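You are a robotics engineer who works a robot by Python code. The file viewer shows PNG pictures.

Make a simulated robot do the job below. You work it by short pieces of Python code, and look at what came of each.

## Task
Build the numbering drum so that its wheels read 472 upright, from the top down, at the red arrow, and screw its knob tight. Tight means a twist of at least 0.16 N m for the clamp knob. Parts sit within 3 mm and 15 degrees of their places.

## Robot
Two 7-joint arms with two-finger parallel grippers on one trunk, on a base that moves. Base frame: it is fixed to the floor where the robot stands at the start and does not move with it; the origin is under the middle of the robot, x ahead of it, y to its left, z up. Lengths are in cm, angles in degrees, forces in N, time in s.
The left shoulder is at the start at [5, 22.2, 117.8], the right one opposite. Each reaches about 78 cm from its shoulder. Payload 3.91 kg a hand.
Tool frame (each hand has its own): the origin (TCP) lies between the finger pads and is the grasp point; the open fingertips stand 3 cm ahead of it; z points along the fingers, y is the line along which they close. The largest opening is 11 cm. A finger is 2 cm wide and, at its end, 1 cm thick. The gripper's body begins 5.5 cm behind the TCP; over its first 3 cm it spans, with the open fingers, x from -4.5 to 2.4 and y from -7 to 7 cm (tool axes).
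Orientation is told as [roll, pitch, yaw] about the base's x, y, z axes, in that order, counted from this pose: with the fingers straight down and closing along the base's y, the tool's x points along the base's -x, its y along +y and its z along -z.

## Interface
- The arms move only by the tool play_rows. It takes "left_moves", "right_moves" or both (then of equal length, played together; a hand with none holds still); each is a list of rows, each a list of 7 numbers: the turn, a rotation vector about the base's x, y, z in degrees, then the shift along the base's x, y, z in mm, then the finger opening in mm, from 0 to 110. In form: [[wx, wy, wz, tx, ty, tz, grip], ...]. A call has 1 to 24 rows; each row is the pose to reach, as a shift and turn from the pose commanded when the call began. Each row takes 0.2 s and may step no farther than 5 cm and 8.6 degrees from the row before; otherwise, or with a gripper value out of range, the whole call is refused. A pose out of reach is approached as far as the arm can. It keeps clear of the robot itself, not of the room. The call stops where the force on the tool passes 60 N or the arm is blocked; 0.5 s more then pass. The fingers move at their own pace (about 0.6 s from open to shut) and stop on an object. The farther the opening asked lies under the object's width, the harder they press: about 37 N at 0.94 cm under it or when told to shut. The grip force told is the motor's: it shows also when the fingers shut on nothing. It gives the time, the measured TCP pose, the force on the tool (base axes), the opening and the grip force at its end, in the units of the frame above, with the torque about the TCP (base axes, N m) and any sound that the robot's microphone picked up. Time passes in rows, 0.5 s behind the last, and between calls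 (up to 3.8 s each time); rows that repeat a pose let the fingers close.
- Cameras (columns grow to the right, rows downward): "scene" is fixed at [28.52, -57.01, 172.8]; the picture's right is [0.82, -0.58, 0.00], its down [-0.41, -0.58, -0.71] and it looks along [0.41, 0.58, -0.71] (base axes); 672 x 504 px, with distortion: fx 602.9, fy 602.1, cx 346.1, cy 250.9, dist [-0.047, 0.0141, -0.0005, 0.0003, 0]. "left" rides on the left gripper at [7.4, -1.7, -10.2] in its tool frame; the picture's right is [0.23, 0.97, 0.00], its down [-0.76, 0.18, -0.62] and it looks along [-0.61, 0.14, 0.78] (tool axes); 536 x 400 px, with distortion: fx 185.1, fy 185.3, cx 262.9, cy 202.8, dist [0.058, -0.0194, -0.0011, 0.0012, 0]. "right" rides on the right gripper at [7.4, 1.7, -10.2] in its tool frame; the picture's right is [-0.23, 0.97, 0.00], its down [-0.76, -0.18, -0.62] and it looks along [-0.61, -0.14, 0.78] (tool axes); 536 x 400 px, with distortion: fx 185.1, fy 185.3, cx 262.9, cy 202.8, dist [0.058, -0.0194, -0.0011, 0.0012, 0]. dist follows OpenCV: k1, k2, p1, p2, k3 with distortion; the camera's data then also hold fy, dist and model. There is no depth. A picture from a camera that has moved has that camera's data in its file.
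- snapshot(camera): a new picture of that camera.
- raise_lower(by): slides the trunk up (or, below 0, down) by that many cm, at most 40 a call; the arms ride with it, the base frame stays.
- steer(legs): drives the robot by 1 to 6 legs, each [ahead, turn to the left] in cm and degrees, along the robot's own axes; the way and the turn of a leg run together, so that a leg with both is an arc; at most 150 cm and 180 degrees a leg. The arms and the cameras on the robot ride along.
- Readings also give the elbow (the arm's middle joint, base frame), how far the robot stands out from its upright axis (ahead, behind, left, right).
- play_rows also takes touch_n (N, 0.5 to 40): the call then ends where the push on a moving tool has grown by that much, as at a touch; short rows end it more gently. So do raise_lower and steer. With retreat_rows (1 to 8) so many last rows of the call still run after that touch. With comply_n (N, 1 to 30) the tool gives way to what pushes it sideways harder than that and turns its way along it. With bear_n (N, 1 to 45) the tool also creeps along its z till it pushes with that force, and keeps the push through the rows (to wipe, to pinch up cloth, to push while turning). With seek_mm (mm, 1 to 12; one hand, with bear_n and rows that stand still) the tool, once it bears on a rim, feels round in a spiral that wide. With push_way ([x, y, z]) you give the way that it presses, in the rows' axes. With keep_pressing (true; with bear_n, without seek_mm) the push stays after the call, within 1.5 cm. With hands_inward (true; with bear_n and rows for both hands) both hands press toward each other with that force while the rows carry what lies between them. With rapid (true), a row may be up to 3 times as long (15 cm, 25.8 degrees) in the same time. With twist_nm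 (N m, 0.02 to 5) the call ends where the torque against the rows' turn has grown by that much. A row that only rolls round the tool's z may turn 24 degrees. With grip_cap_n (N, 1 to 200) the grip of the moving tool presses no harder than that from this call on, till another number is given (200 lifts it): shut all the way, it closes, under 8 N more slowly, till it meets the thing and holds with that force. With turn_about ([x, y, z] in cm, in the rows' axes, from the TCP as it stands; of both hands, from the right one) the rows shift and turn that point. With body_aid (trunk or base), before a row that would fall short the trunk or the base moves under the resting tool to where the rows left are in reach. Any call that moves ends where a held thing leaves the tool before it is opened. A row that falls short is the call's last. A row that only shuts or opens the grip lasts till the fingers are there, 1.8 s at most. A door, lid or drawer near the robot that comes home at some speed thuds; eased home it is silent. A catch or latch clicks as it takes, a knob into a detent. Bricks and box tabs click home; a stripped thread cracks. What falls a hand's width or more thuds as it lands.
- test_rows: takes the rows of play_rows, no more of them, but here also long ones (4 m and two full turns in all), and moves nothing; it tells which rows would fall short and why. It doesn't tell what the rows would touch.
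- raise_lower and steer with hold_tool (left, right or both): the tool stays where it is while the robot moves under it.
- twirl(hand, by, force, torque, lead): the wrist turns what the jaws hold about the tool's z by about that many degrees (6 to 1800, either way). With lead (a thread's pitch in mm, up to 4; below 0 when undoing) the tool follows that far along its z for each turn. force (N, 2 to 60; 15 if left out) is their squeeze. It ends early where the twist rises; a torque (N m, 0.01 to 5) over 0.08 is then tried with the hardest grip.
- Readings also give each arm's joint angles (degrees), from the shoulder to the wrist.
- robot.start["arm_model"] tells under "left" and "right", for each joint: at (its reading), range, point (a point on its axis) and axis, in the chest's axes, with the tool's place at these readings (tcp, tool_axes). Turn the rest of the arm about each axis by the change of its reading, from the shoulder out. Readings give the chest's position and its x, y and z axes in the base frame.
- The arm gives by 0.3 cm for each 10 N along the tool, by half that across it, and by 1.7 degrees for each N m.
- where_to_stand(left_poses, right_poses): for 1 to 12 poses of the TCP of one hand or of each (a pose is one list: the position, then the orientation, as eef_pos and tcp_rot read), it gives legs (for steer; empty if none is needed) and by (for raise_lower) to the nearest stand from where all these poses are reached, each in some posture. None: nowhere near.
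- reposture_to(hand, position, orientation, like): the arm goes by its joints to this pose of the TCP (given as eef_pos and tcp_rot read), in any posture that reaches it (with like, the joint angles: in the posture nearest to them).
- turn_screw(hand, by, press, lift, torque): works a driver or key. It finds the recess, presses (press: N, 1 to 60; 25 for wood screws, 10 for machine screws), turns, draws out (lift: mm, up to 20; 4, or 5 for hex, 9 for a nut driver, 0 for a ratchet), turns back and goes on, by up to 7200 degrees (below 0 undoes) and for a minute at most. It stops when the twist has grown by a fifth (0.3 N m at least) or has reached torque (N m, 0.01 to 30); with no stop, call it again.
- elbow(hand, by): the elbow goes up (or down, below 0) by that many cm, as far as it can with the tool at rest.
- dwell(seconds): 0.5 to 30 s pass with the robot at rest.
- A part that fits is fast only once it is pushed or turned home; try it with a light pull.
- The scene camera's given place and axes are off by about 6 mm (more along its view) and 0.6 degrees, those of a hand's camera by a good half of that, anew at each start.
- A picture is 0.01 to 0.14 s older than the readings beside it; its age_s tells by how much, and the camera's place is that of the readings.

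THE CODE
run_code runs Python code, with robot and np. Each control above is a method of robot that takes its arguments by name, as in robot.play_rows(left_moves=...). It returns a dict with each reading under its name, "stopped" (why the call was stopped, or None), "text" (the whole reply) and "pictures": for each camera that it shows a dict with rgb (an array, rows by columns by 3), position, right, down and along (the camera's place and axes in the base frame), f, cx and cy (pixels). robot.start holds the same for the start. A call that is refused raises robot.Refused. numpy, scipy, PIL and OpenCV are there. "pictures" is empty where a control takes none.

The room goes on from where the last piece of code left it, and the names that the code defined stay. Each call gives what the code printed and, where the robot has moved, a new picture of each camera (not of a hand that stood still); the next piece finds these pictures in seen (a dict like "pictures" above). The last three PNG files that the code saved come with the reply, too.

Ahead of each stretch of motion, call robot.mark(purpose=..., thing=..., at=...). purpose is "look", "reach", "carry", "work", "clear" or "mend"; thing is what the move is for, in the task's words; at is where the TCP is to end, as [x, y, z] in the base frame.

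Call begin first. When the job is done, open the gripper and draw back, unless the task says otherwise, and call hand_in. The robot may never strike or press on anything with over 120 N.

Request:
begin()

```text
The code runs in /workdir/runs/start0.
clock: 0.0
left_eef_pos: [51.79, 20.94, 131.59]
left_tcp_rot: [0.0, 0.0, 0.0]
left_wrist_force: [0.0, 0.4, 0.4]
left_moment: [-0.01, 0.01, 0.0]
left_finger_gap: 11.0
left_finger_force: 0.1
left_joint angles: [133.8, -15.8, 121.6, 34.4, -127.9, -115.2, -15.3]
left_elbow: [26.78, 15.77, 137.19]
right_eef_pos: [29.03, -17.96, 117.19]
right_tcp_rot: [-0.1, 0.0, 0.0]
right_wrist_force: [0.0, -0.5, -0.5]
right_moment: [-0.03, 0.01, 0.01]
right_finger_gap: 10.96
right_finger_force: 0.1
right_joint angles: [101.7, 48.6, -60.5, 125.1, -59.2, 115.2, -94.4]
right_elbow: [25.34, -43.37, 122.97]
trunk travel left (down, up): [-42.0, 6.3]
robot x, y, heading: [0.01, 0.22, 0.1]
stands out: [56.3, 29.3, 29.3, 50.3]
chest position: [0.07, 0.02, 117.77]
chest axes: [[1.0, 0.0, 0.0], [0.0, 1.0, 0.0], [0.0, 0.0, 1.0]]
at 0 s; pictures: scene, right, left
```

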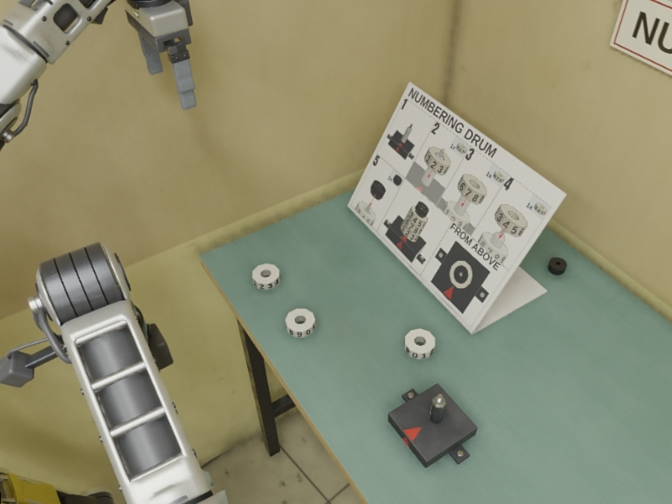

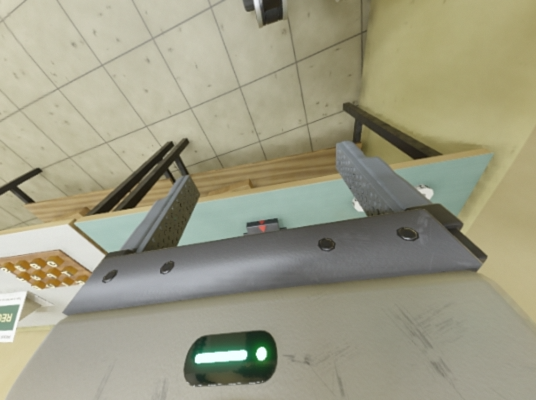

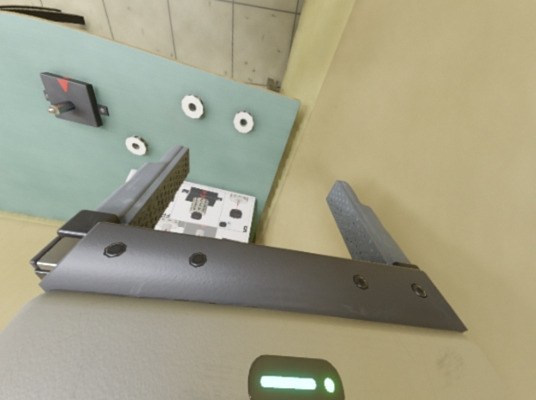

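```python
from PIL import Image
import cv2
print(robot.start.keys())
P=robot.start['pictures']
for k,v in P.items():
    print(k,{a:b for a,b in v.items() if a!='rgb'})
print(robot.start['arm_model'])
def crop(pic,box,s,name):
    im=Image.fromarray(pic['rgb'] if isinstance(pic,dict) else pic).crop(box)
    im=im.resize((int(im.width*s),int(im.height*s)),Image.BICUBIC); im.save(name)
crop(P['scene'],(335,70,585,340),4.5,'a.png')
crop(P['scene'],(235,245,495,480),4.5,'b.png')
crop(P['left'],(20,50,300,260),4,'c.png')
```

```text
dict_keys(['stopped', 'text', 'clock', 'left_eef_pos', 'left_tcp_rot', 'left_wrist_force', 'left_moment', 'left_finger_gap', 'left_finger_force', 'left_joint angles', 'left_elbow', 'right_eef_pos', 'right_tcp_rot', 'right_wrist_force', 'right_moment', 'right_finger_gap', 'right_finger_force', 'right_joint angles', 'right_elbow', 'trunk travel left (down, up)', 'robot x, y, heading', 'stands out', 'chest position', 'chest axes', 'pictures', 'arm_model'])
scene {'position': array([ 28.52, -57.01, 172.8 ]), 'right': array([ 0.8179, -0.5754,  0.    ]), 'down': array([-0.4079, -0.5798, -0.7053]), 'along': array([ 0.4058,  0.5769, -0.7089]), 'f': 602.9, 'cx': 346.1, 'cy': 250.9, 'fy': 602.1, 'dist': array([-0.047 ,  0.0141, -0.0005,  0.0003,  0.    ]), 'model': 'radial', 'age_s': 0.045}
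right {'position': array([ 21.55, -16.32, 127.32]), 'right': array([0.229 , 0.9734, 0.0011]), 'down': array([ 0.7602, -0.1795,  0.6243]), 'along': array([ 0.6078, -0.1421, -0.7812]), 'f': 185.1, 'cx': 262.9, 'cy': 202.8, 'fy': 185.3, 'dist': array([ 0.058 , -0.0194, -0.0011,  0.0012,  0.    ]), 'model': 'radial', 'age_s': 0.034}
left {'position': array([ 44.4 ,  19.19, 141.52]), 'right': array([-2.262e-01,  9.741e-01, -6.000e-04]), 'down': array([0.7602, 0.1768, 0.6252]), 'along': array([ 0.6091,  0.1409, -0.7806]), 'f': 185.1, 'cx': 262.9, 'cy': 202.8, 'fy': 185.3, 'dist': array([ 0.058 , -0.0194, -0.0011,  0.0012,  0.    ]), 'model': 'radial', 'age_s': 0.034}
{'left': {'at': [133.79, -15.83, 121.61, 34.43, -127.9, -115.17, -15.26], 'range': [[-66.0, 170.0], [-23.0, 147.0], [-147.0, 147.0], [2.0, 144.0], [-164.0, 164.0], [-115.0, 115.0], [-172.0, 172.0]], 'point': [[5.0, 15.78, 0.0], [5.0, 22.22, 0.0], [11.2, 19.79, 5.94], [26.73, 15.74, 19.38], [34.68, 16.28, 24.42], [51.77, 20.94, 32.76], [51.78, 20.94, 27.26]], 'axis': [[0.0, -1.0, 0.0], [-0.692, 0.0, 0.7219], [-0.6945, 0.2728, -0.6658], [-0.4861, 0.5043, 0.7137], [-0.8728, -0.2381, -0.4261], [0.2631, -0.9648, 0.0002], [-0.001, 0.0, 1.0]], 'slides': [False, False, False, False, False, False, False], 'tcp': [51.79, 20.94, 13.76], 'tool_axes': [[-1.0, 0.0, -0.001], [0.0, 1.0, 0.0], [0.001, 0.0, -1.0]]}, 'right': {'at': [101.69, 48.58, -60.51, 125.09, -59.25, 115.16, -94.38], 'range': [[-66.0, 170.0], [-23.0, 147.0], [-147.0, 147.0], [2.0, 144.0], [-164.0, 164.0], [-115.0, 115.0], [-172.0, 172.0]], 'point': [[5.0, -15.78, 0.0], [5.0, -22.22, 0.0], [10.78, -28.92, 1.2], [25.36, -43.39, 5.22], [27.68, -35.64, 10.06], [29.03, -17.97, 18.4], [29.03, -17.97, 12.9]], 'axis': [[0.0, -1.0, 0.0], [0.2026, 0.0, -0.9793], [0.6478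, -0.7499, 0.134], [-0.5378, -0.3256, 0.7776], [0.0692, 0.9023, 0.4256], [-0.9971, 0.0764, 0.0], [0.0001, 0.0005, -1.0]], 'slides': [False, False, False, False, False, False, False], 'tcp': [29.03, -17.96, -0.6], 'tool_axes': [[-1.0, 0.0001, -0.0001], [0.0001, 1.0, 0.0005], [0.0001, 0.0005, -1.0]]}}
at 0 s; pictures: a.png, b.png, c.png
```

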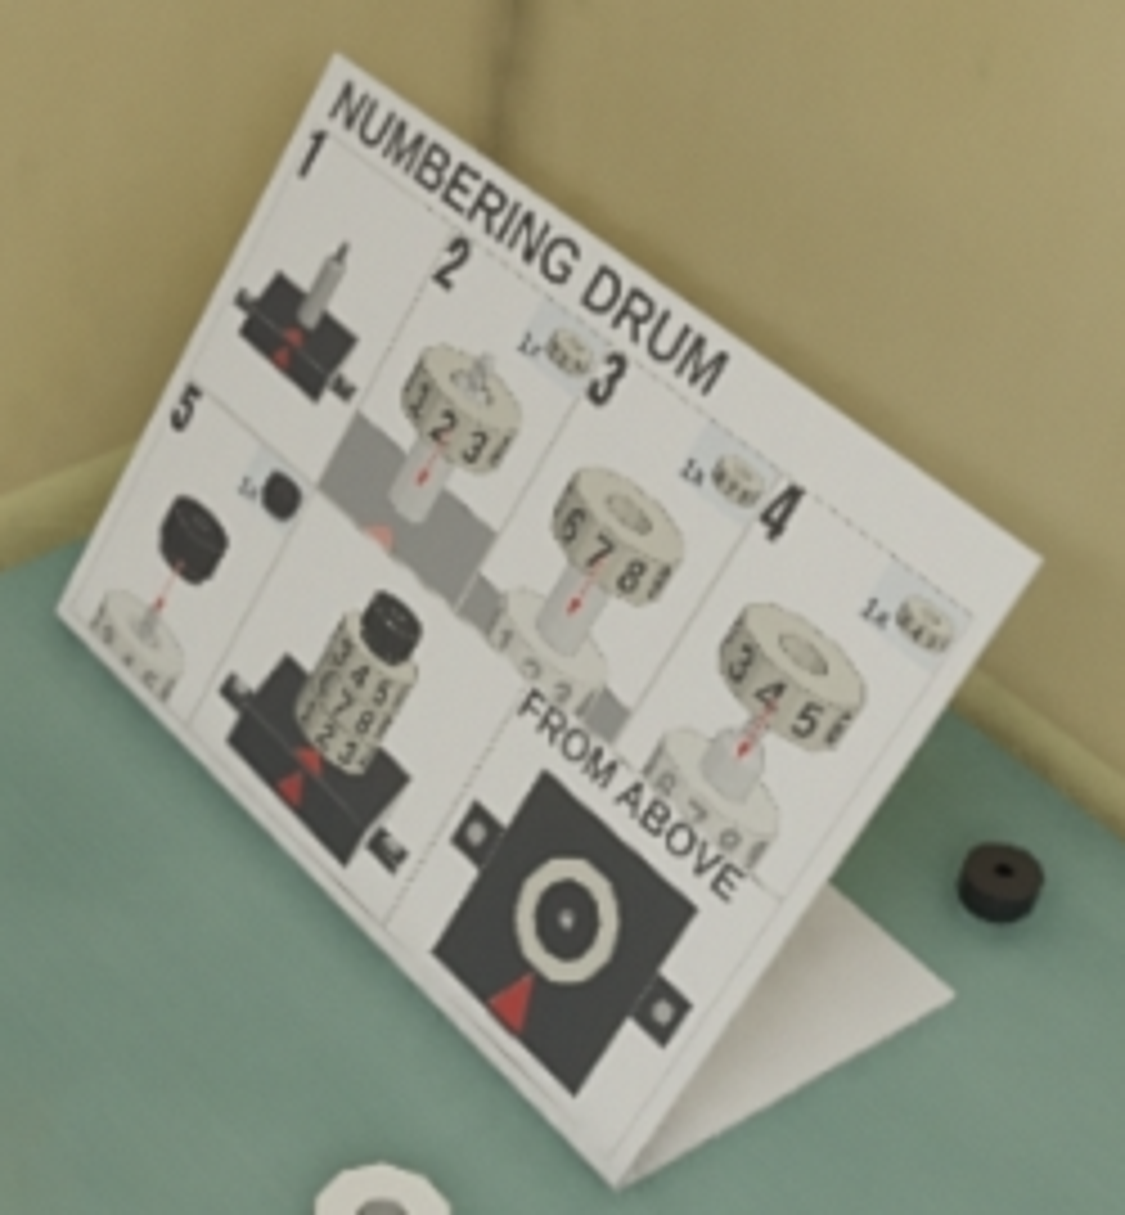

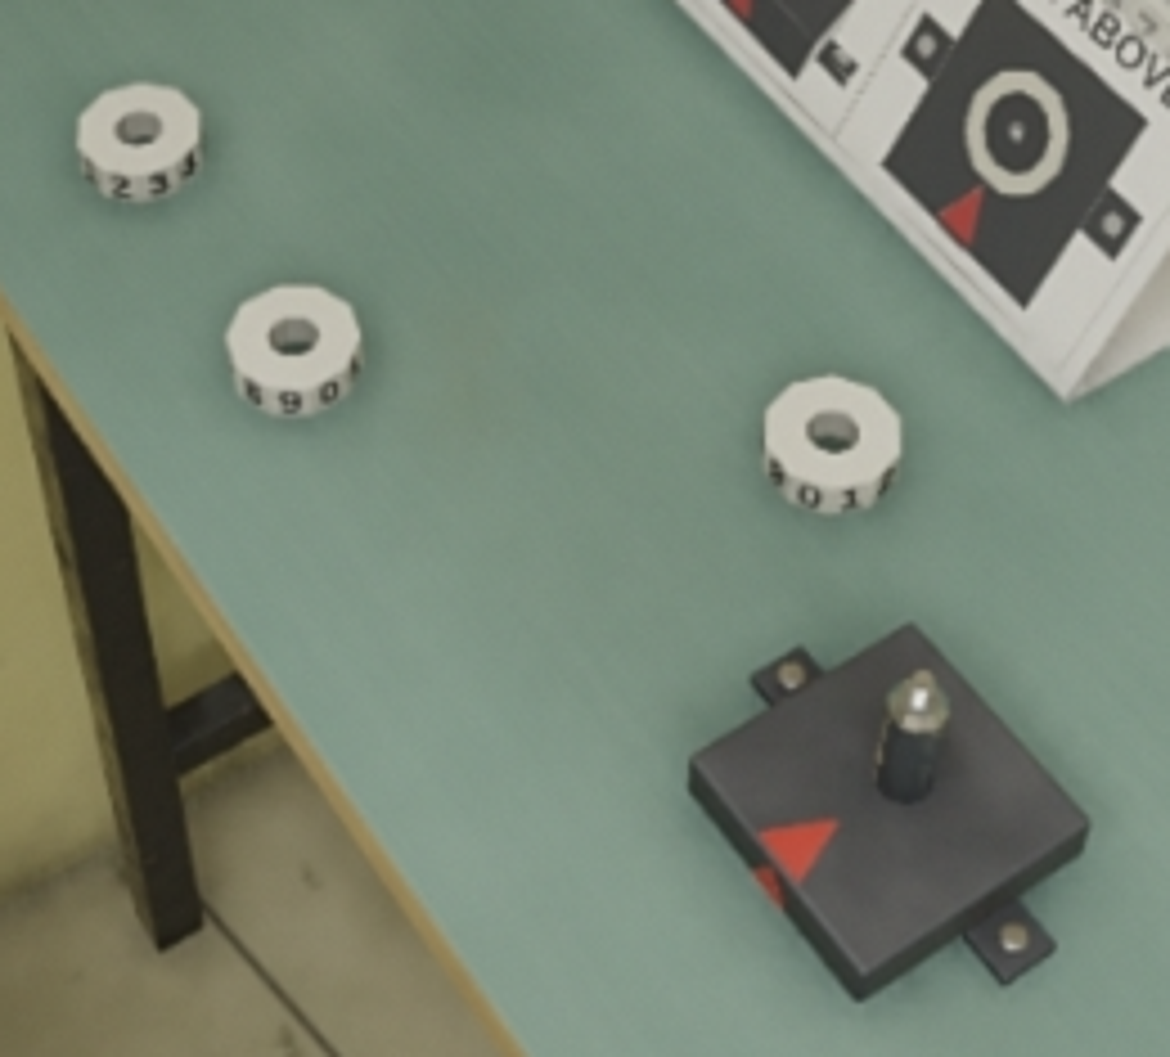

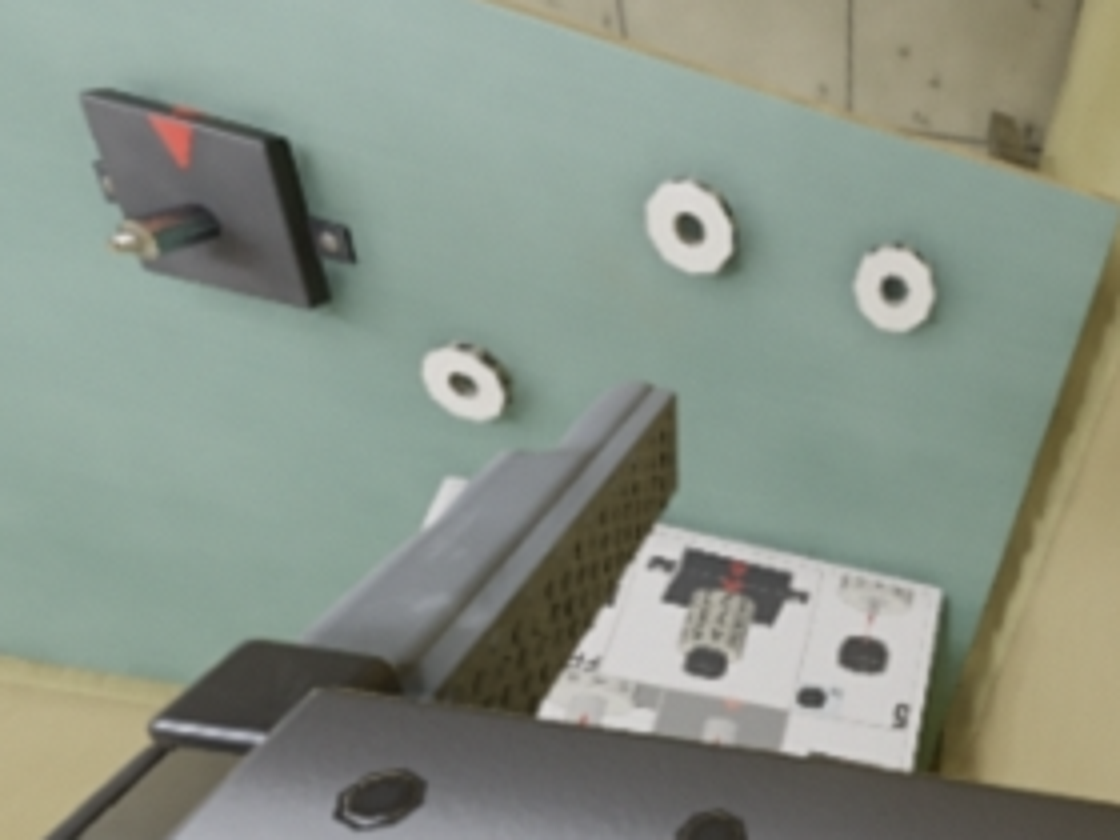

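```python
from scipy.spatial.transform import Rotation as Rot
from scipy.optimize import least_squares
np.set_printoptions(precision=3,suppress=True)
def Kof(p): return np.array([[p['f'],0,p['cx']],[0,p.get('fy',p['f']),p['cy']],[0,0,1.]])
def Rof(p):
    M=np.array([p['right'],p['down'],p['along']],float)
    u,s,vt=np.linalg.svd(M); return u@vt
def ray(p,uv):
    n=cv2.undistortPointsIter(np.array(uv,float).reshape(-1,1,2),Kof(p),np.array(p['dist'],float),None,None,(3,100,1e-9)).reshape(-1,2)
    d=np.c_[n,np.ones(len(n))]@Rof(p)
    d/=np.linalg.norm(d,axis=1)[:,None]
    return d if np.ndim(uv)>1 else d[0]
def proj(p,X):
    X=np.array(X,float); Xc=(X.reshape(-1,3)-p['position'])@Rof(p).T
    uv=cv2.projectPoints(Xc,np.zeros(3),np.zeros(3),Kof(p),np.array(p['dist'],float))[0].reshape(-1,2)
    return uv if X.ndim>1 else uv[0]
def onz(p,uv,z):
    d=ray(p,uv); t=(z-p['position'][2])/d[...,2]
    return p['position']+d*np.array(t)[...,None]
def tri(obs):
    A=np.zeros((3,3));b=np.zeros(3)
    for p,uv in obs:
        d=ray(p,uv);M=np.eye(3)-np.outer(d,d);A+=M;b+=M@p['position']
    X=np.linalg.solve(A,b)
    return X,[proj(p,X)-uv for p,uv in obs]
S0,L0,R0=P['scene'],P['left'],P['right']
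s=lambda x,y:(235+x/4.5-.5,245+y/4.5-.5)
l=lambda x,y:(20+x/4-.5,50+y/4-.5)
for n,a,b in [('A',s(139,128),l(894,289)),('B',s(294,336),l(689,228)),('C',s(833,431),l(463,384)),('tip',s(923,678),l(115,242)),('arrow',s(838,820),l(186,170)),('c1',s(692,762),l(268,141)),('c2',s(910,624),l(310,306)),('c3',s(862,975),l(82,96)),('screw',s(791,675),l(332,241)),('tablecorner',(201,254),l(1118,203))]:
    print(n,tri([(S0,a),(L0,b)]))
crop(P['right'],(220,170,500,260),4,'c.png')
```

```text
A (array([60.886, 17.077, 86.672]), [array([-2.489,  1.556]), array([-0.547,  2.128])])
B (array([60.239,  3.365, 86.928]), [array([-2.507,  1.651]), array([-0.331,  2.205])])
C (array([ 74.842, -12.871,  87.123]), [array([-1.909,  1.869]), array([-0.119,  1.602])])
tip (array([ 66.726, -26.045,  94.367]), [array([-2.824,  2.542]), array([0.01 , 2.598])])
arrow (array([ 63.952, -26.001,  87.957]), [array([-2.289,  1.857]), array([0.034, 2.007])])
c1 (array([ 61.38 , -21.091,  87.354]), [array([-2.749,  2.065]), array([0.011, 2.451])])
c2 (array([ 71.182, -21.435,  87.708]), [array([-2.312,  2.127]), array([-0.067,  1.951])])
c3 (array([ 61.122, -30.687,  87.71 ]), [array([-2.176,  1.696]), array([0.078, 1.918])])
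screw (array([ 67.007, -19.881,  86.129]), [array([-2.44 ,  2.037]), array([-0.053,  2.07 ])])
tablecorner (array([52.973, 30.647, 85.248]), [array([-4.156,  1.553]), array([-1.685,  3.534])])
at 0 s; pictures: c.png
```

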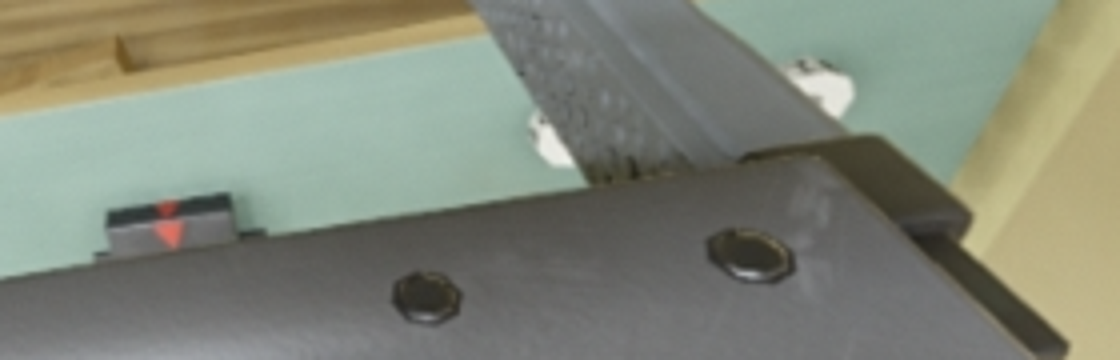

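```python
a=lambda x,y:(335+x/4.5-.5,70+y/4.5-.5)
print('knob',onz(S0,a(1003,870),87.2), onz(S0,a(960,872),87.2),onz(S0,a(1044,872),87.2))
for n,uv in [('cardBL',a(57,610)),('cardBR',a(617,1190)),('foot',a(955,994))]:
    print(n,onz(S0,uv,85.4))
for z in [100,103,106,109]:
    print(z,onz(S0,a(336,53),z),onz(S0,a(1043,557),z))
print('table far',onz(S0,(600,272),85.4),onz(S0,(671,338),85.4),onz(S0,(350,192),85.4))
print('table near',onz(S0,(201,254),85.4),onz(S0,(367,503),85.4))
for n,u,v in [('A',s(77,130),s(202,128)),('B',s(226,338),s(362,336)),('C',s(764,433),s(903,431))]:
    print(n,np.linalg.norm(onz(S0,u,87)-onz(S0,v,87)))
imgs=[robot.snapshot(camera='scene') for i in range(8)]
print(imgs[0].keys(), imgs[-1]['text'])
av=np.mean([i['pictures']['scene']['rgb'].astype(float) for i in imgs],0)
Sav=dict(S0);Sav['rgb']=av.round().astype(np.uint8)
def crops(pic,boxes,s,name):
    ims=[Image.fromarray(pic['rgb']).crop(b) for b in boxes]
    ims=[i.resize((int(i.width*s),int(i.height*s)),Image.LANCZOS) for i in ims]
    W=Image.new('RGB',(sum(i.width for i in ims),max(i.height for i in ims)));x=0
    for i in ims: W.paste(i,(x,0));x+=i.width
    W.save(name)
crops(Sav,[(246,257,286,297),(280,303,320,343),(400,323,440,363)],12,'a.png')
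crops(Sav,[(537,245,577,285),(418,385,458,430)],16,'b.png')
```

```text
knob [109.718 -14.085  87.2  ] [108.068 -13.07   87.2  ] [111.108 -15.215  87.2  ]
cardBL [86.99  25.697 85.4  ]
cardBR [ 84.886 -16.205  85.4  ]
foot [104.002 -16.959  85.4  ]
100 [115.256  40.215 100.   ] [113.191  -9.17  100.   ]
103 [111.681  36.208 103.   ] [109.702 -11.141 103.   ]
106 [108.107  32.202 106.   ] [106.212 -13.113 106.   ]
109 [104.533  28.195 109.   ] [102.723 -15.084 109.   ]
table far [116.467 -19.835  85.4  ] [113.786 -37.911  85.4  ] [90.123 29.025 85.4  ]
table near [53.821 30.413 85.4  ] [ 51.272 -29.931  85.4  ]
A 5.383686667735257
B 5.4543019006478515
C 5.424291050418435
dict_keys(['stopped', 'text', 'taken', 'pictures']) taken
at 0 s; pictures: a.png, b.png
```

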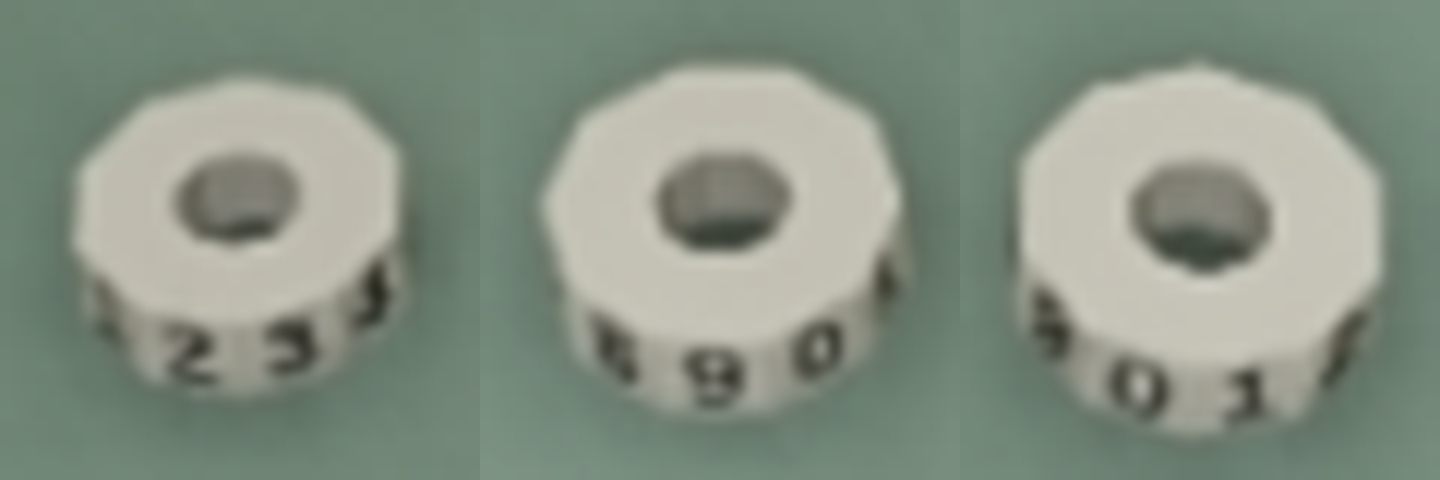

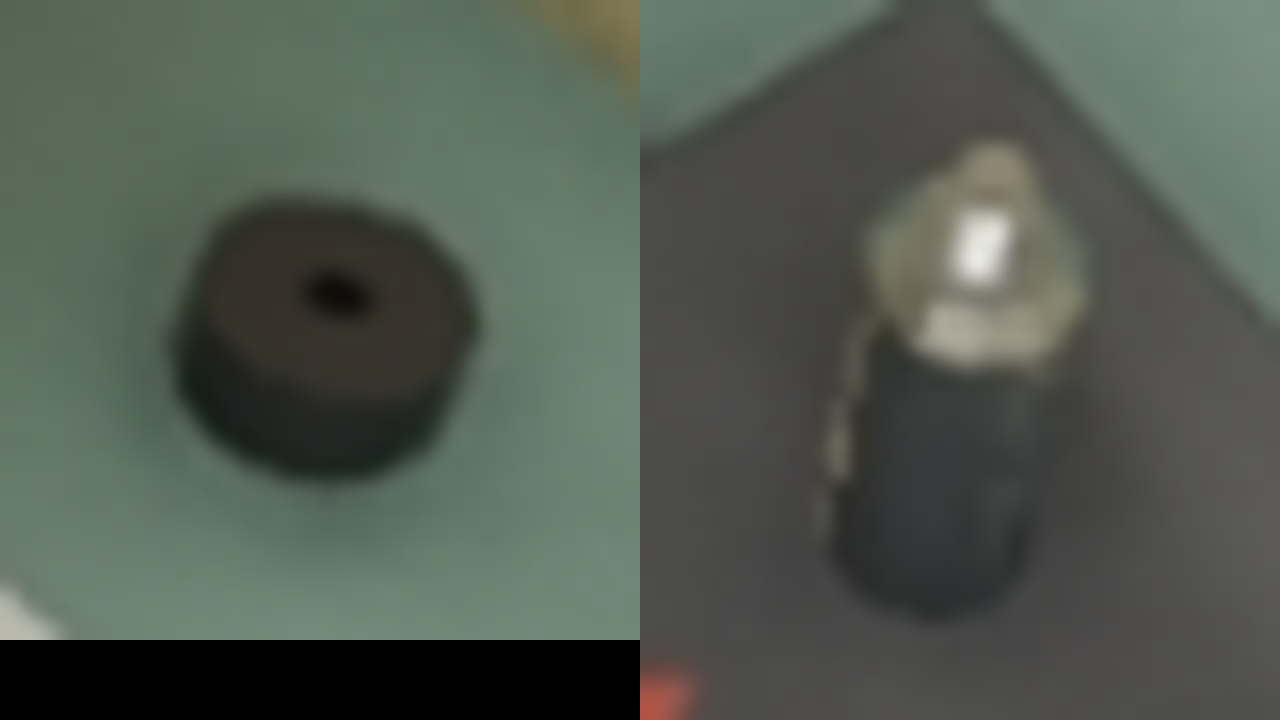

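```python
def avg(cam,n=6):
    ims=[robot.snapshot(camera=cam)['pictures'][cam] for i in range(n)]
    p=dict(ims[-1]);p['rgb']=np.mean([i['rgb'].astype(float) for i in ims],0).round().astype(np.uint8);return p
def ortho(p,z,xr,yr,res,grid=10,name=None):
    # picture: up = +x, left = +y
    xs=np.arange(xr[1],xr[0],-1/res);ys=np.arange(yr[1],yr[0],-1/res)
    X,Y=np.meshgrid(xs,ys,indexing='ij');Pn=np.c_[X.ravel(),Y.ravel(),np.full(X.size,z)]
    Xc=(Pn-p['position'])@Rof(p).T
    x=Xc[:,0]/Xc[:,2];y=Xc[:,1]/Xc[:,2];r2=x*x+y*y;k1,k2,p1,p2,k3=p['dist']
    f=1+k1*r2+k2*r2*r2
    u=p['f']*(x*f+2*p1*x*y+p2*(r2+2*x*x))+p['cx'];v=p['fy']*(y*f+p1*(r2+2*y*y)+2*p2*x*y)+p['cy']
    bad=(Xc[:,2]<=0)|(r2>3.6);u[bad]=-10
    im=cv2.remap(p['rgb'],u.reshape(X.shape).astype('f4'),v.reshape(X.shape).astype('f4'),cv2.INTER_CUBIC)
    if grid:
        o=im.copy()
        for gx in np.arange(np.ceil(xr[0]/grid)*grid,xr[1],grid):
            r=int(round((xr[1]-gx)*res));cv2.line(o,(0,r),(im.shape[1],r),(255,255,0),1);cv2.putText(im,'%g'%gx,(2,r-2),0,.45,(255,0,0),1);cv2.putText(o,'%g'%gx,(2,r-2),0,.45,(255,0,0),1)
        for gy in np.arange(np.ceil(yr[0]/grid)*grid,yr[1],grid):
            c=int(round((yr[1]-gy)*res));cv2.line(o,(c,0),(c,im.shape[0]),(255,255,0),1);cv2.putText(im,'%g'%gy,(c+2,12),0,.45,(255,0,0),1);cv2.putText(o,'%g'%gy,(c+2,12),0,.45,(255,0,0),1)
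        im=cv2.addWeighted(im,.7,o,.3,0)
    if name: Image.fromarray(im).save(name)
    return im
R0=avg('right');L0=avg('left')
ortho(R0,0,(-40,130),(-140,70),5,10,'a.png')
ortho(Sav,85.4,(40,135),(-60,50),10,10,'b.png')
crop(R0,(0,0,536,300),2.5,'c.png')
print('wall floor L',onz(L0,(305,0),0),onz(L0,(283,80),0),'R',onz(R0,(364,10),0),onz(R0,(359,95),0))
print('scene floor',onz(S0,(215,458),0),onz(S0,(255,432),0))
```

```text
wall floor L [21.123 35.623  0.   ] [55.514 34.634  0.   ] R [18.977 33.057 -0.   ] [54.583 34.198 -0.   ]
scene floor [43.928 33.954  0.   ] [58.142 34.595  0.   ]
at 0 s; pictures: a.png, b.png, c.png
```

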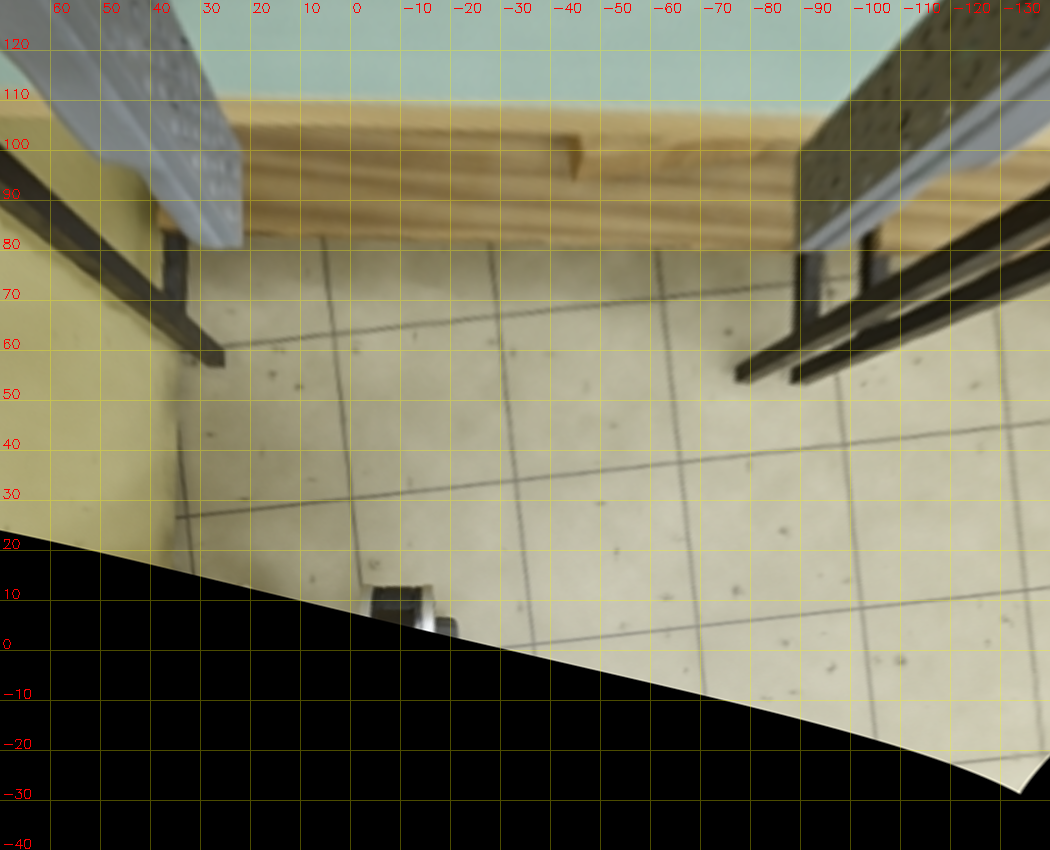

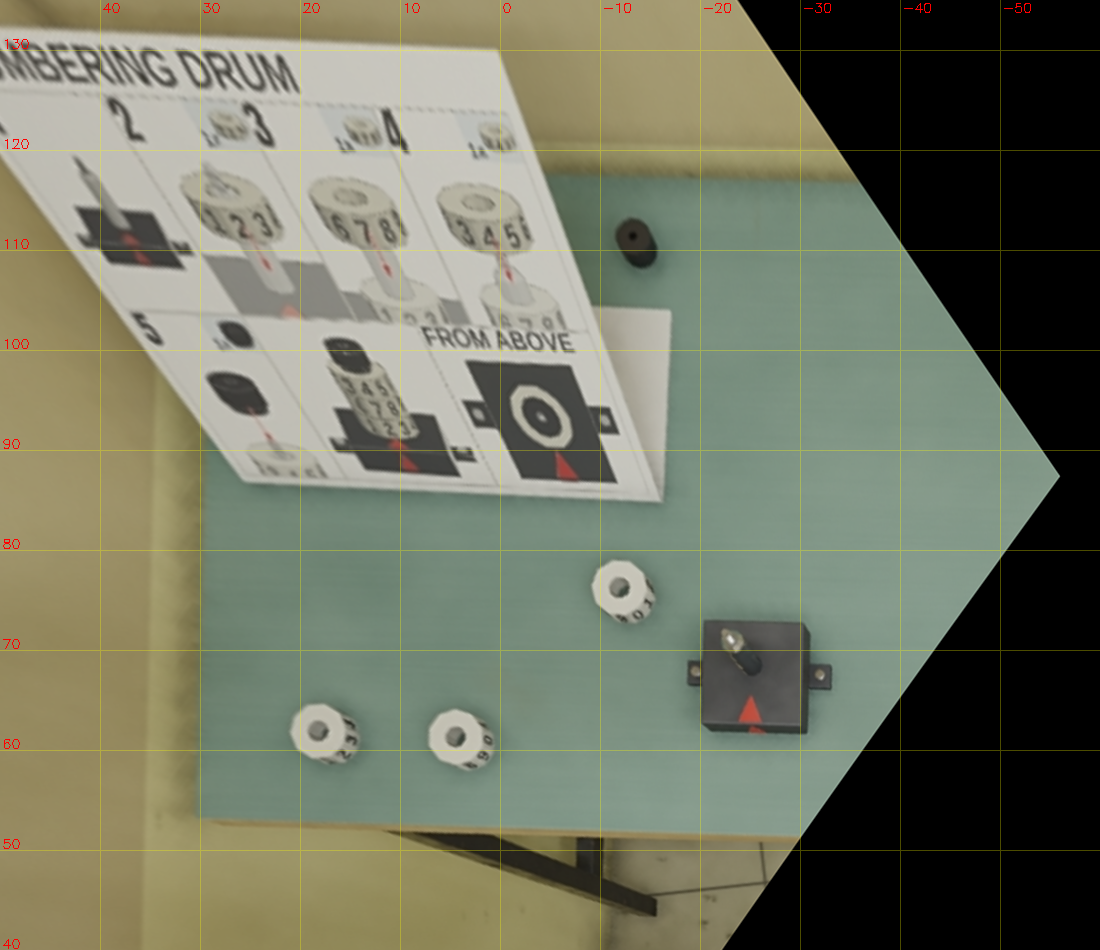

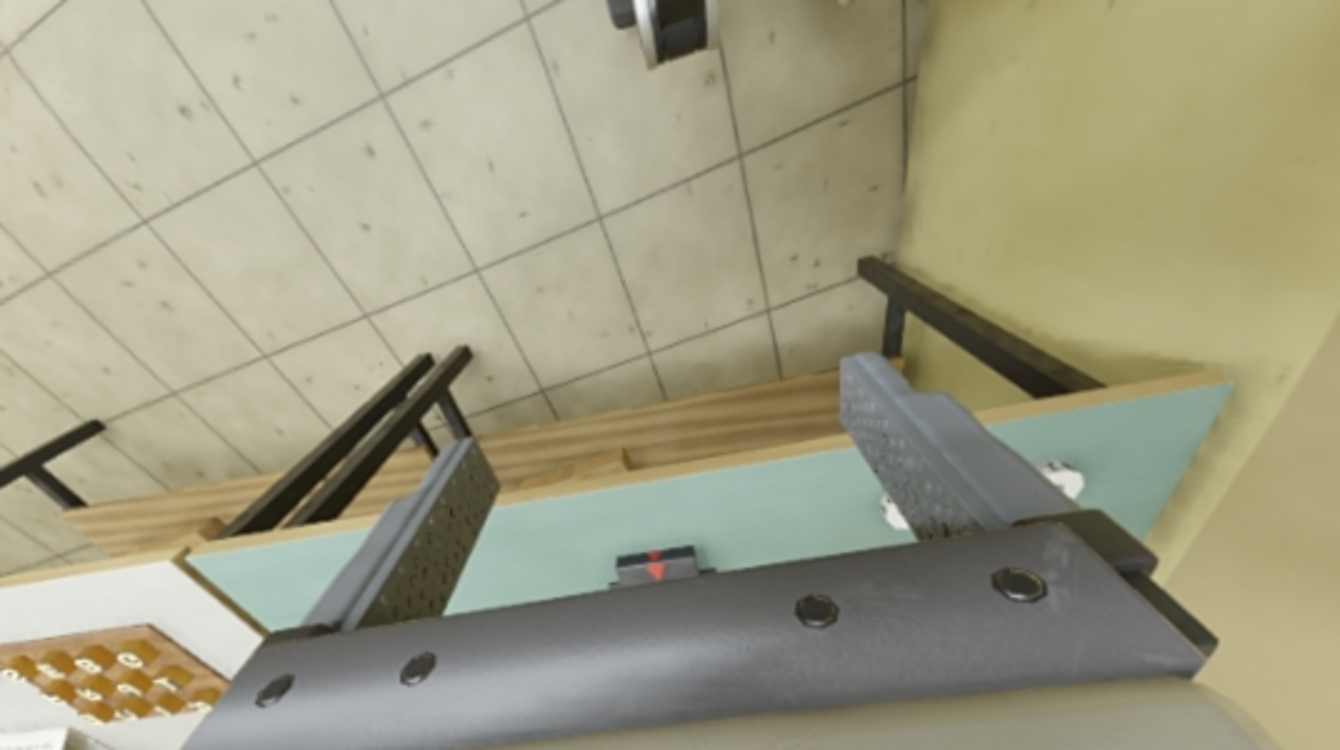

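```python
crops(R0,[(225,0,365,50)],8,'a.png')
crops(Sav,[(0,440,140,504)],8,'b.png')
for uv in [(5,475),(55,482),(108,495),(60,500)]:
    print(uv,[onz(S0,uv,z) for z in (0,20,40,60,85)])
print([onz(R0,(275,25),z) for z in (0,20,40,60,85)])
print([onz(R0,(320,0),z) for z in (0,20,40,60,85)])
T0=np.diag([-1.,1,-1])
def RT(rpy): return Rot.from_euler('xyz',rpy,degrees=True).as_matrix()@T0
def RPY(M): return Rot.from_matrix(M@T0.T).as_euler('xyz',degrees=True)
for tilt in (0,30,45,60):
    r=robot.where_to_stand(right_poses=[[109,-14.5,88,0,-tilt,40]])
    print(tilt,r['text'])
r=robot.where_to_stand(right_poses=[[108,-15.5,88,0,-45,40],[66.5,-26,98,0,0,0]],left_poses=[[61,17,89,0,0,0],[60,3,89,0,0,0],[75,-13,89,0,0,0],[66.5,-26,90,0,0,0]])
print(r['text'])
```

```text
(5, 475) [array([-10.656,  64.823,   0.   ]), array([-6.122, 50.722, 20.   ]), array([-1.588, 36.621, 40.   ]), array([ 2.947, 22.52 , 60.   ]), array([ 8.615,  4.893, 85.   ])]
(55, 482) [array([ 1.246, 54.112,  0.   ]), array([ 4.402, 41.25 , 20.   ]), array([ 7.559, 28.389, 40.   ]), array([10.716, 15.528, 60.   ]), array([14.662, -0.549, 85.   ])]
(108, 495) [array([12.962, 41.373,  0.   ]), array([14.762, 29.986, 20.   ]), array([16.563, 18.599, 40.   ]), array([18.364,  7.212, 60.   ]), array([20.615, -7.021, 85.   ])]
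(60, 500) [array([ 0.823, 47.862,  0.   ]), array([ 4.029, 35.724, 20.   ]), array([ 7.234, 23.586, 40.   ]), array([10.44 , 11.448, 60.   ]), array([14.447, -3.725, 85.   ])]
[array([14.024, -8.434,  0.   ]), array([15.206, -9.673, 20.   ]), array([ 16.388, -10.912,  40.   ]), array([ 17.57, -12.15,  60.  ]), array([ 19.048, -13.699,  85.   ])]
[array([10.852, 13.149,  0.   ]), array([12.532,  8.52 , 20.   ]), array([14.213,  3.891, 40.   ]), array([15.893, -0.738, 60.   ]), array([17.994, -6.525, 85.   ])]
0 legs: None
by: None
30 legs: [[0.0, -26.6], [33.54, 0.0], [0.0, 86.6]]
by: -10.0
45 legs: [[0.0, -26.6], [33.54, 0.0], [0.0, 86.6]]
by: -10.0
60 legs: [[0.0, -14.0], [30.92, 0.0], [0.0, 74.0]]
by: -10.0
legs: None
by: None
at 0 s; pictures: scene, a.png, b.png
```

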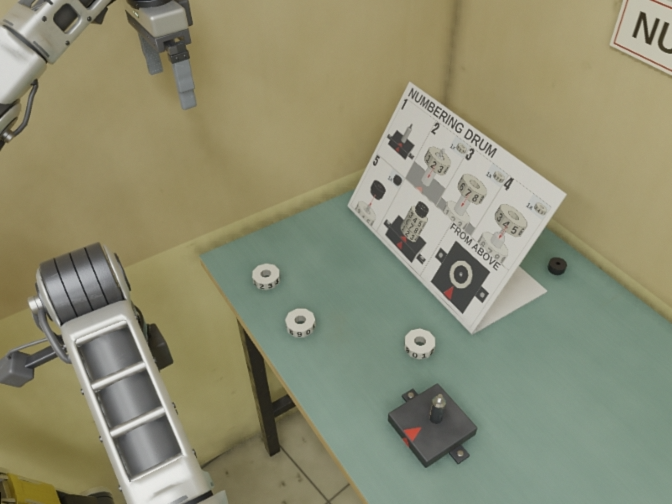

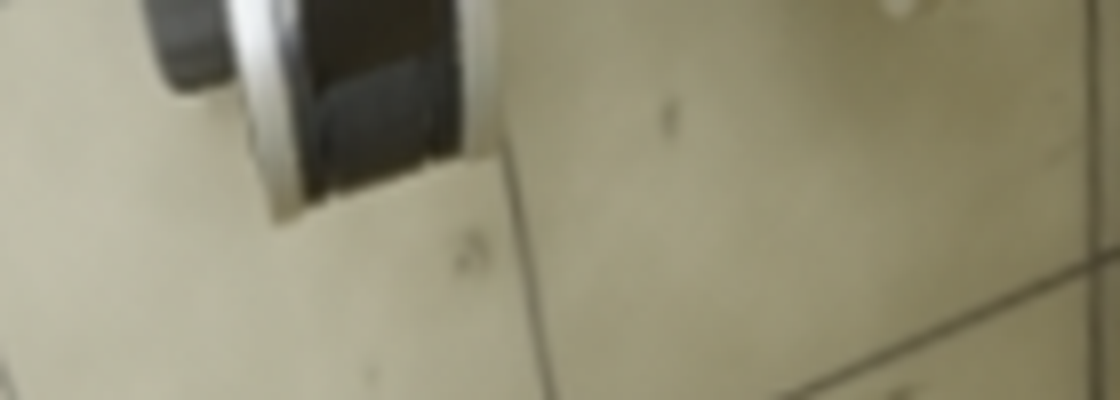

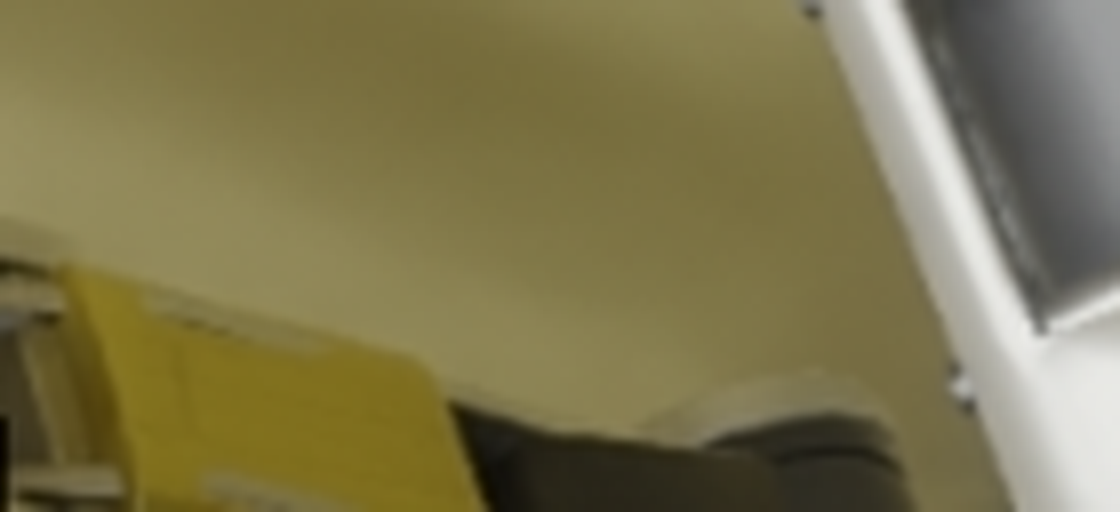

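```python
def legs_end(legs,p=(0,0,0)):
    x,y,h=p
    for d,t in legs:
        if abs(t)<1e-6: x+=d*np.cos(np.radians(h));y+=d*np.sin(np.radians(h))
        else:
            Rr=d/np.radians(t);x+=Rr*(np.sin(np.radians(h+t))-np.sin(np.radians(h)));y+=-Rr*(np.cos(np.radians(h+t))-np.cos(np.radians(h)));h+=t
    return np.array([x,y,h])
for X in (80,85,90,95,100,105):
    r=robot.where_to_stand(right_poses=[[X,-45,95,0,0,0]],left_poses=[[X,0,95,0,0,0]])
    print('both',X,r['legs'] and legs_end(r['legs']),r['by'])
for X in (90,95,100,105,110):
    r=robot.where_to_stand(right_poses=[[X,-40,95,0,0,0]])
    print('right',X,r['legs'] and legs_end(r['legs']),r['by'])
for tilt,az in ((45,20),(60,20),(70,20),(60,30),(45,60)):
    r=robot.where_to_stand(right_poses=[[108,-15.5,88,0,-tilt,az]],left_poses=[[66.5,-26,90,0,0,0]])
    print(tilt,az,r['legs'] and legs_end(r['legs']),r['by'])
```

```text
both 80 [ 29.99  -15.018   0.   ] 0.0
both 85 [37.499 -7.493  0.   ] 0.0
both 90 [ 37.484 -22.523   0.   ] 0.0
both 95 [ 37.484 -22.523   0.   ] 0.0
both 100 None None
both 105 None None
right 90 [ 37.502 -15.      0.   ] 0.0
right 95 [ 29.99  -15.018  60.   ] 0.0
right 100 [ 30.003 -30.003  60.   ] 0.0
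right 105 [ 30.003 -30.003  60.   ] 0.0
right 110 None None
45 20 None None
60 20 [37.499 -7.493  0.   ] 0.0
70 20 [ 37.484 -22.523   0.   ] -20.0
60 30 [37.499 -7.493  0.   ] 0.0
45 60 None None
at 0 s; pictures: scene
```

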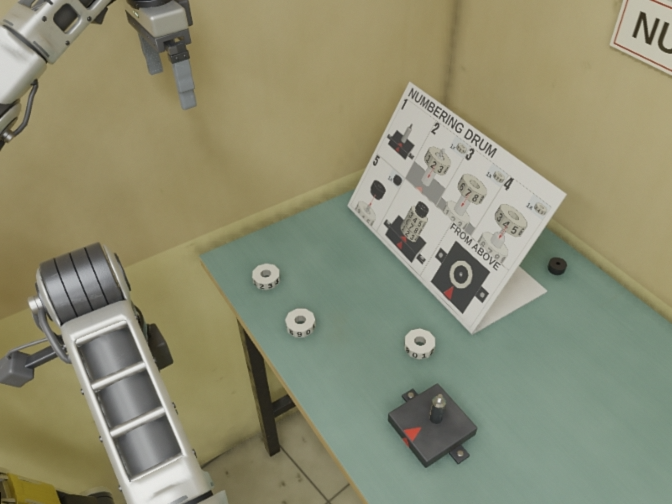

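```python
from scipy.ndimage import map_coordinates, gaussian_filter
def deca(c,ap,th,z):
    # th: azimuth of a face normal; ap: apothem
    a=np.radians(th+18+36*np.arange(10));Rr=ap/np.cos(np.radians(18))
    return np.c_[c[0]+Rr*np.cos(a),c[1]+Rr*np.sin(a),np.full(10,z)]
def circ(c,r,z,n=24):
    a=np.arange(n)*2*np.pi/n
    return np.c_[c[0]+r*np.cos(a),c[1]+r*np.sin(a),np.full(n,z)]
def overlay(p,polys,box=None,s=10,pad=8,labels=()):
    U=[proj(p,q) for q in polys]
    if box is None:
        A=np.vstack(U);box=(int(A[:,0].min()-pad),int(A[:,1].min()-pad),int(A[:,0].max()+pad),int(A[:,1].max()+pad))
    im=Image.fromarray(p['rgb']).crop(box)
    if s>40: s=s/max(im.width,im.height)
    im=np.array(im.resize((int(im.width*s),int(im.height*s)),Image.BICUBIC))
    f=lambda u:(u+.5-np.array(box[:2]))*s-.5
    for u in U:
        if len(u)==1: cv2.circle(im,tuple(int(round(t)) for t in f(u[0])),3,(255,0,0),1,cv2.LINE_AA)
        else: cv2.polylines(im,[np.round(f(u)*16).astype(np.int32)],True,(255,0,0),1,cv2.LINE_AA,4)
    for t,X in labels:
        u=f(proj(p,X));cv2.putText(im,t,(int(u[0])-6,int(u[1])+6),0,.6,(0,0,255),2)
    return im
def hcat(ims,name):
    H=max(i.shape[0] for i in ims)
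    Image.fromarray(np.hstack([np.pad(i,((0,H-i.shape[0]),(0,0),(0,0))) for i in ims])).save(name)
def edge_find(g,u,n,w,sign):
    t=np.arange(-w,w+.01,.1);pts=u[None]+t[:,None]*n[None]
    v=map_coordinates(g,[pts[:,1],pts[:,0]],order=3,prefilter=False,mode='nearest');d=sign*np.gradient(v,t)
    i=np.argmax(d)
    return pts[i],d[i],(0<i<len(t)-1)
def wheel_edges(p,c,ap,th,z,w=2.5,allsides=False,rh=None):
    g=p['rgb'].astype(float)@np.array([.299,.587,.114]);V=deca(c,ap,th,z);out=[]
    cu=proj(p,[c[0],c[1],z])
    for k in range(10):
        nrm=np.array([np.cos(np.radians(th+36*k)),np.sin(np.radians(th+36*k)),0]);a,b=V[k-1],V[k]
        if not allsides and nrm@(p['position']-a)>0: continue
        ua,ub=proj(p,a),proj(p,b);e=(ub-ua)/np.linalg.norm(ub-ua);n=np.array([e[1],-e[0]])
        if n@(ua-cu)<0:n=-n
        for f in (.2,.35,.5,.65,.8):
            q,d,ok=edge_find(g,proj(p,a+(b-a)*f),n,w,-1)
            if ok and d>6: out.append((k,q))
    if rh:
        for X in circ(c,rh,z,20):
            u=proj(p,X);tg=proj(p,X+.01*np.cross([0,0,1],X-[c[0],c[1],z]))-u;tg/=np.linalg.norm(tg);n=np.array([tg[1],-tg[0]])
            if n@(u-cu)<0:n=-n
            q,d,ok=edge_find(g,u,n,w,1)
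            if ok and d>6: out.append((-1,q))
    return out
def wheel_res(p,E,c,ap,th,z,rh):
    k=np.array([e[0] for e in E]);X=onz(p,np.array([e[1] for e in E]),z)[:,:2]-np.array(c[:2])
    a=np.radians(th+36*k)
    return np.where(k>=0,X[:,0]*np.cos(a)+X[:,1]*np.sin(a)-ap,np.linalg.norm(X,axis=1)-rh)
def fit_wheel(p,c,ap,th,z,rh=1.0,ws=(3,2,1.5),allsides=False):
    x=np.array([c[0],c[1],ap,th,rh])
    for w in ws:
        E=wheel_edges(p,x[:2],x[2],x[3],z,w,allsides,x[4])
        r=least_squares(lambda x:wheel_res(p,E,x[:2],x[2],x[3],z,x[4]),x,loss='soft_l1',f_scale=.03);x=r.x
    return x,E,np.median(abs(r.fun))
def wlab(x,z): return [(str(k),[x[0]+3.3*np.cos(np.radians(x[3]+36*k)),x[1]+3.3*np.sin(np.radians(x[3]+36*k)),z-1.8]) for k in range(10)]
init={'A':(s(139,128),l(894,289),228-72),'B':(s(294,336),l(689,228),240+36),'C':(s(833,431),l(463,384),212)}
W0={};i1=[];i2=[]
for n,(us,ul,th) in init.items():
    for p,u,ims,t in ((Sav,us,i1,'S'),(L0,ul,i2,'L')):
        x,E,e=fit_wheel(p,onz(p,u,87),2.6,th,87,1.05);print(n,t,x,e);W0[n,t]=(x,E)
        ims.append(overlay(p,[deca(x,x[2],x[3],87),deca(x,x[2],x[3],85.1),circ(x,x[4],87)],s=480,labels=wlab(x,87)))
hcat(i1,'a.png');hcat(i2,'b.png')
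```

```text
A S [ 61.344  16.85    2.606 148.094   0.998] 0.0027195712618007795
A L [ 60.294  17.183   2.675 150.106   0.898] 0.02032050645626543
B S [ 60.743   3.352   2.602 270.639   0.98 ] 0.014548534589815532
B L [ 59.732   3.505   2.633 269.383   0.925] 0.016432427508724312
C S [ 75.414 -12.725   2.614 212.326   1.004] 0.017289680056571166
C L [ 74.496 -12.815   2.668 210.556   0.918] 0.024228300431802907
at 0 s; pictures: a.png, b.png
```

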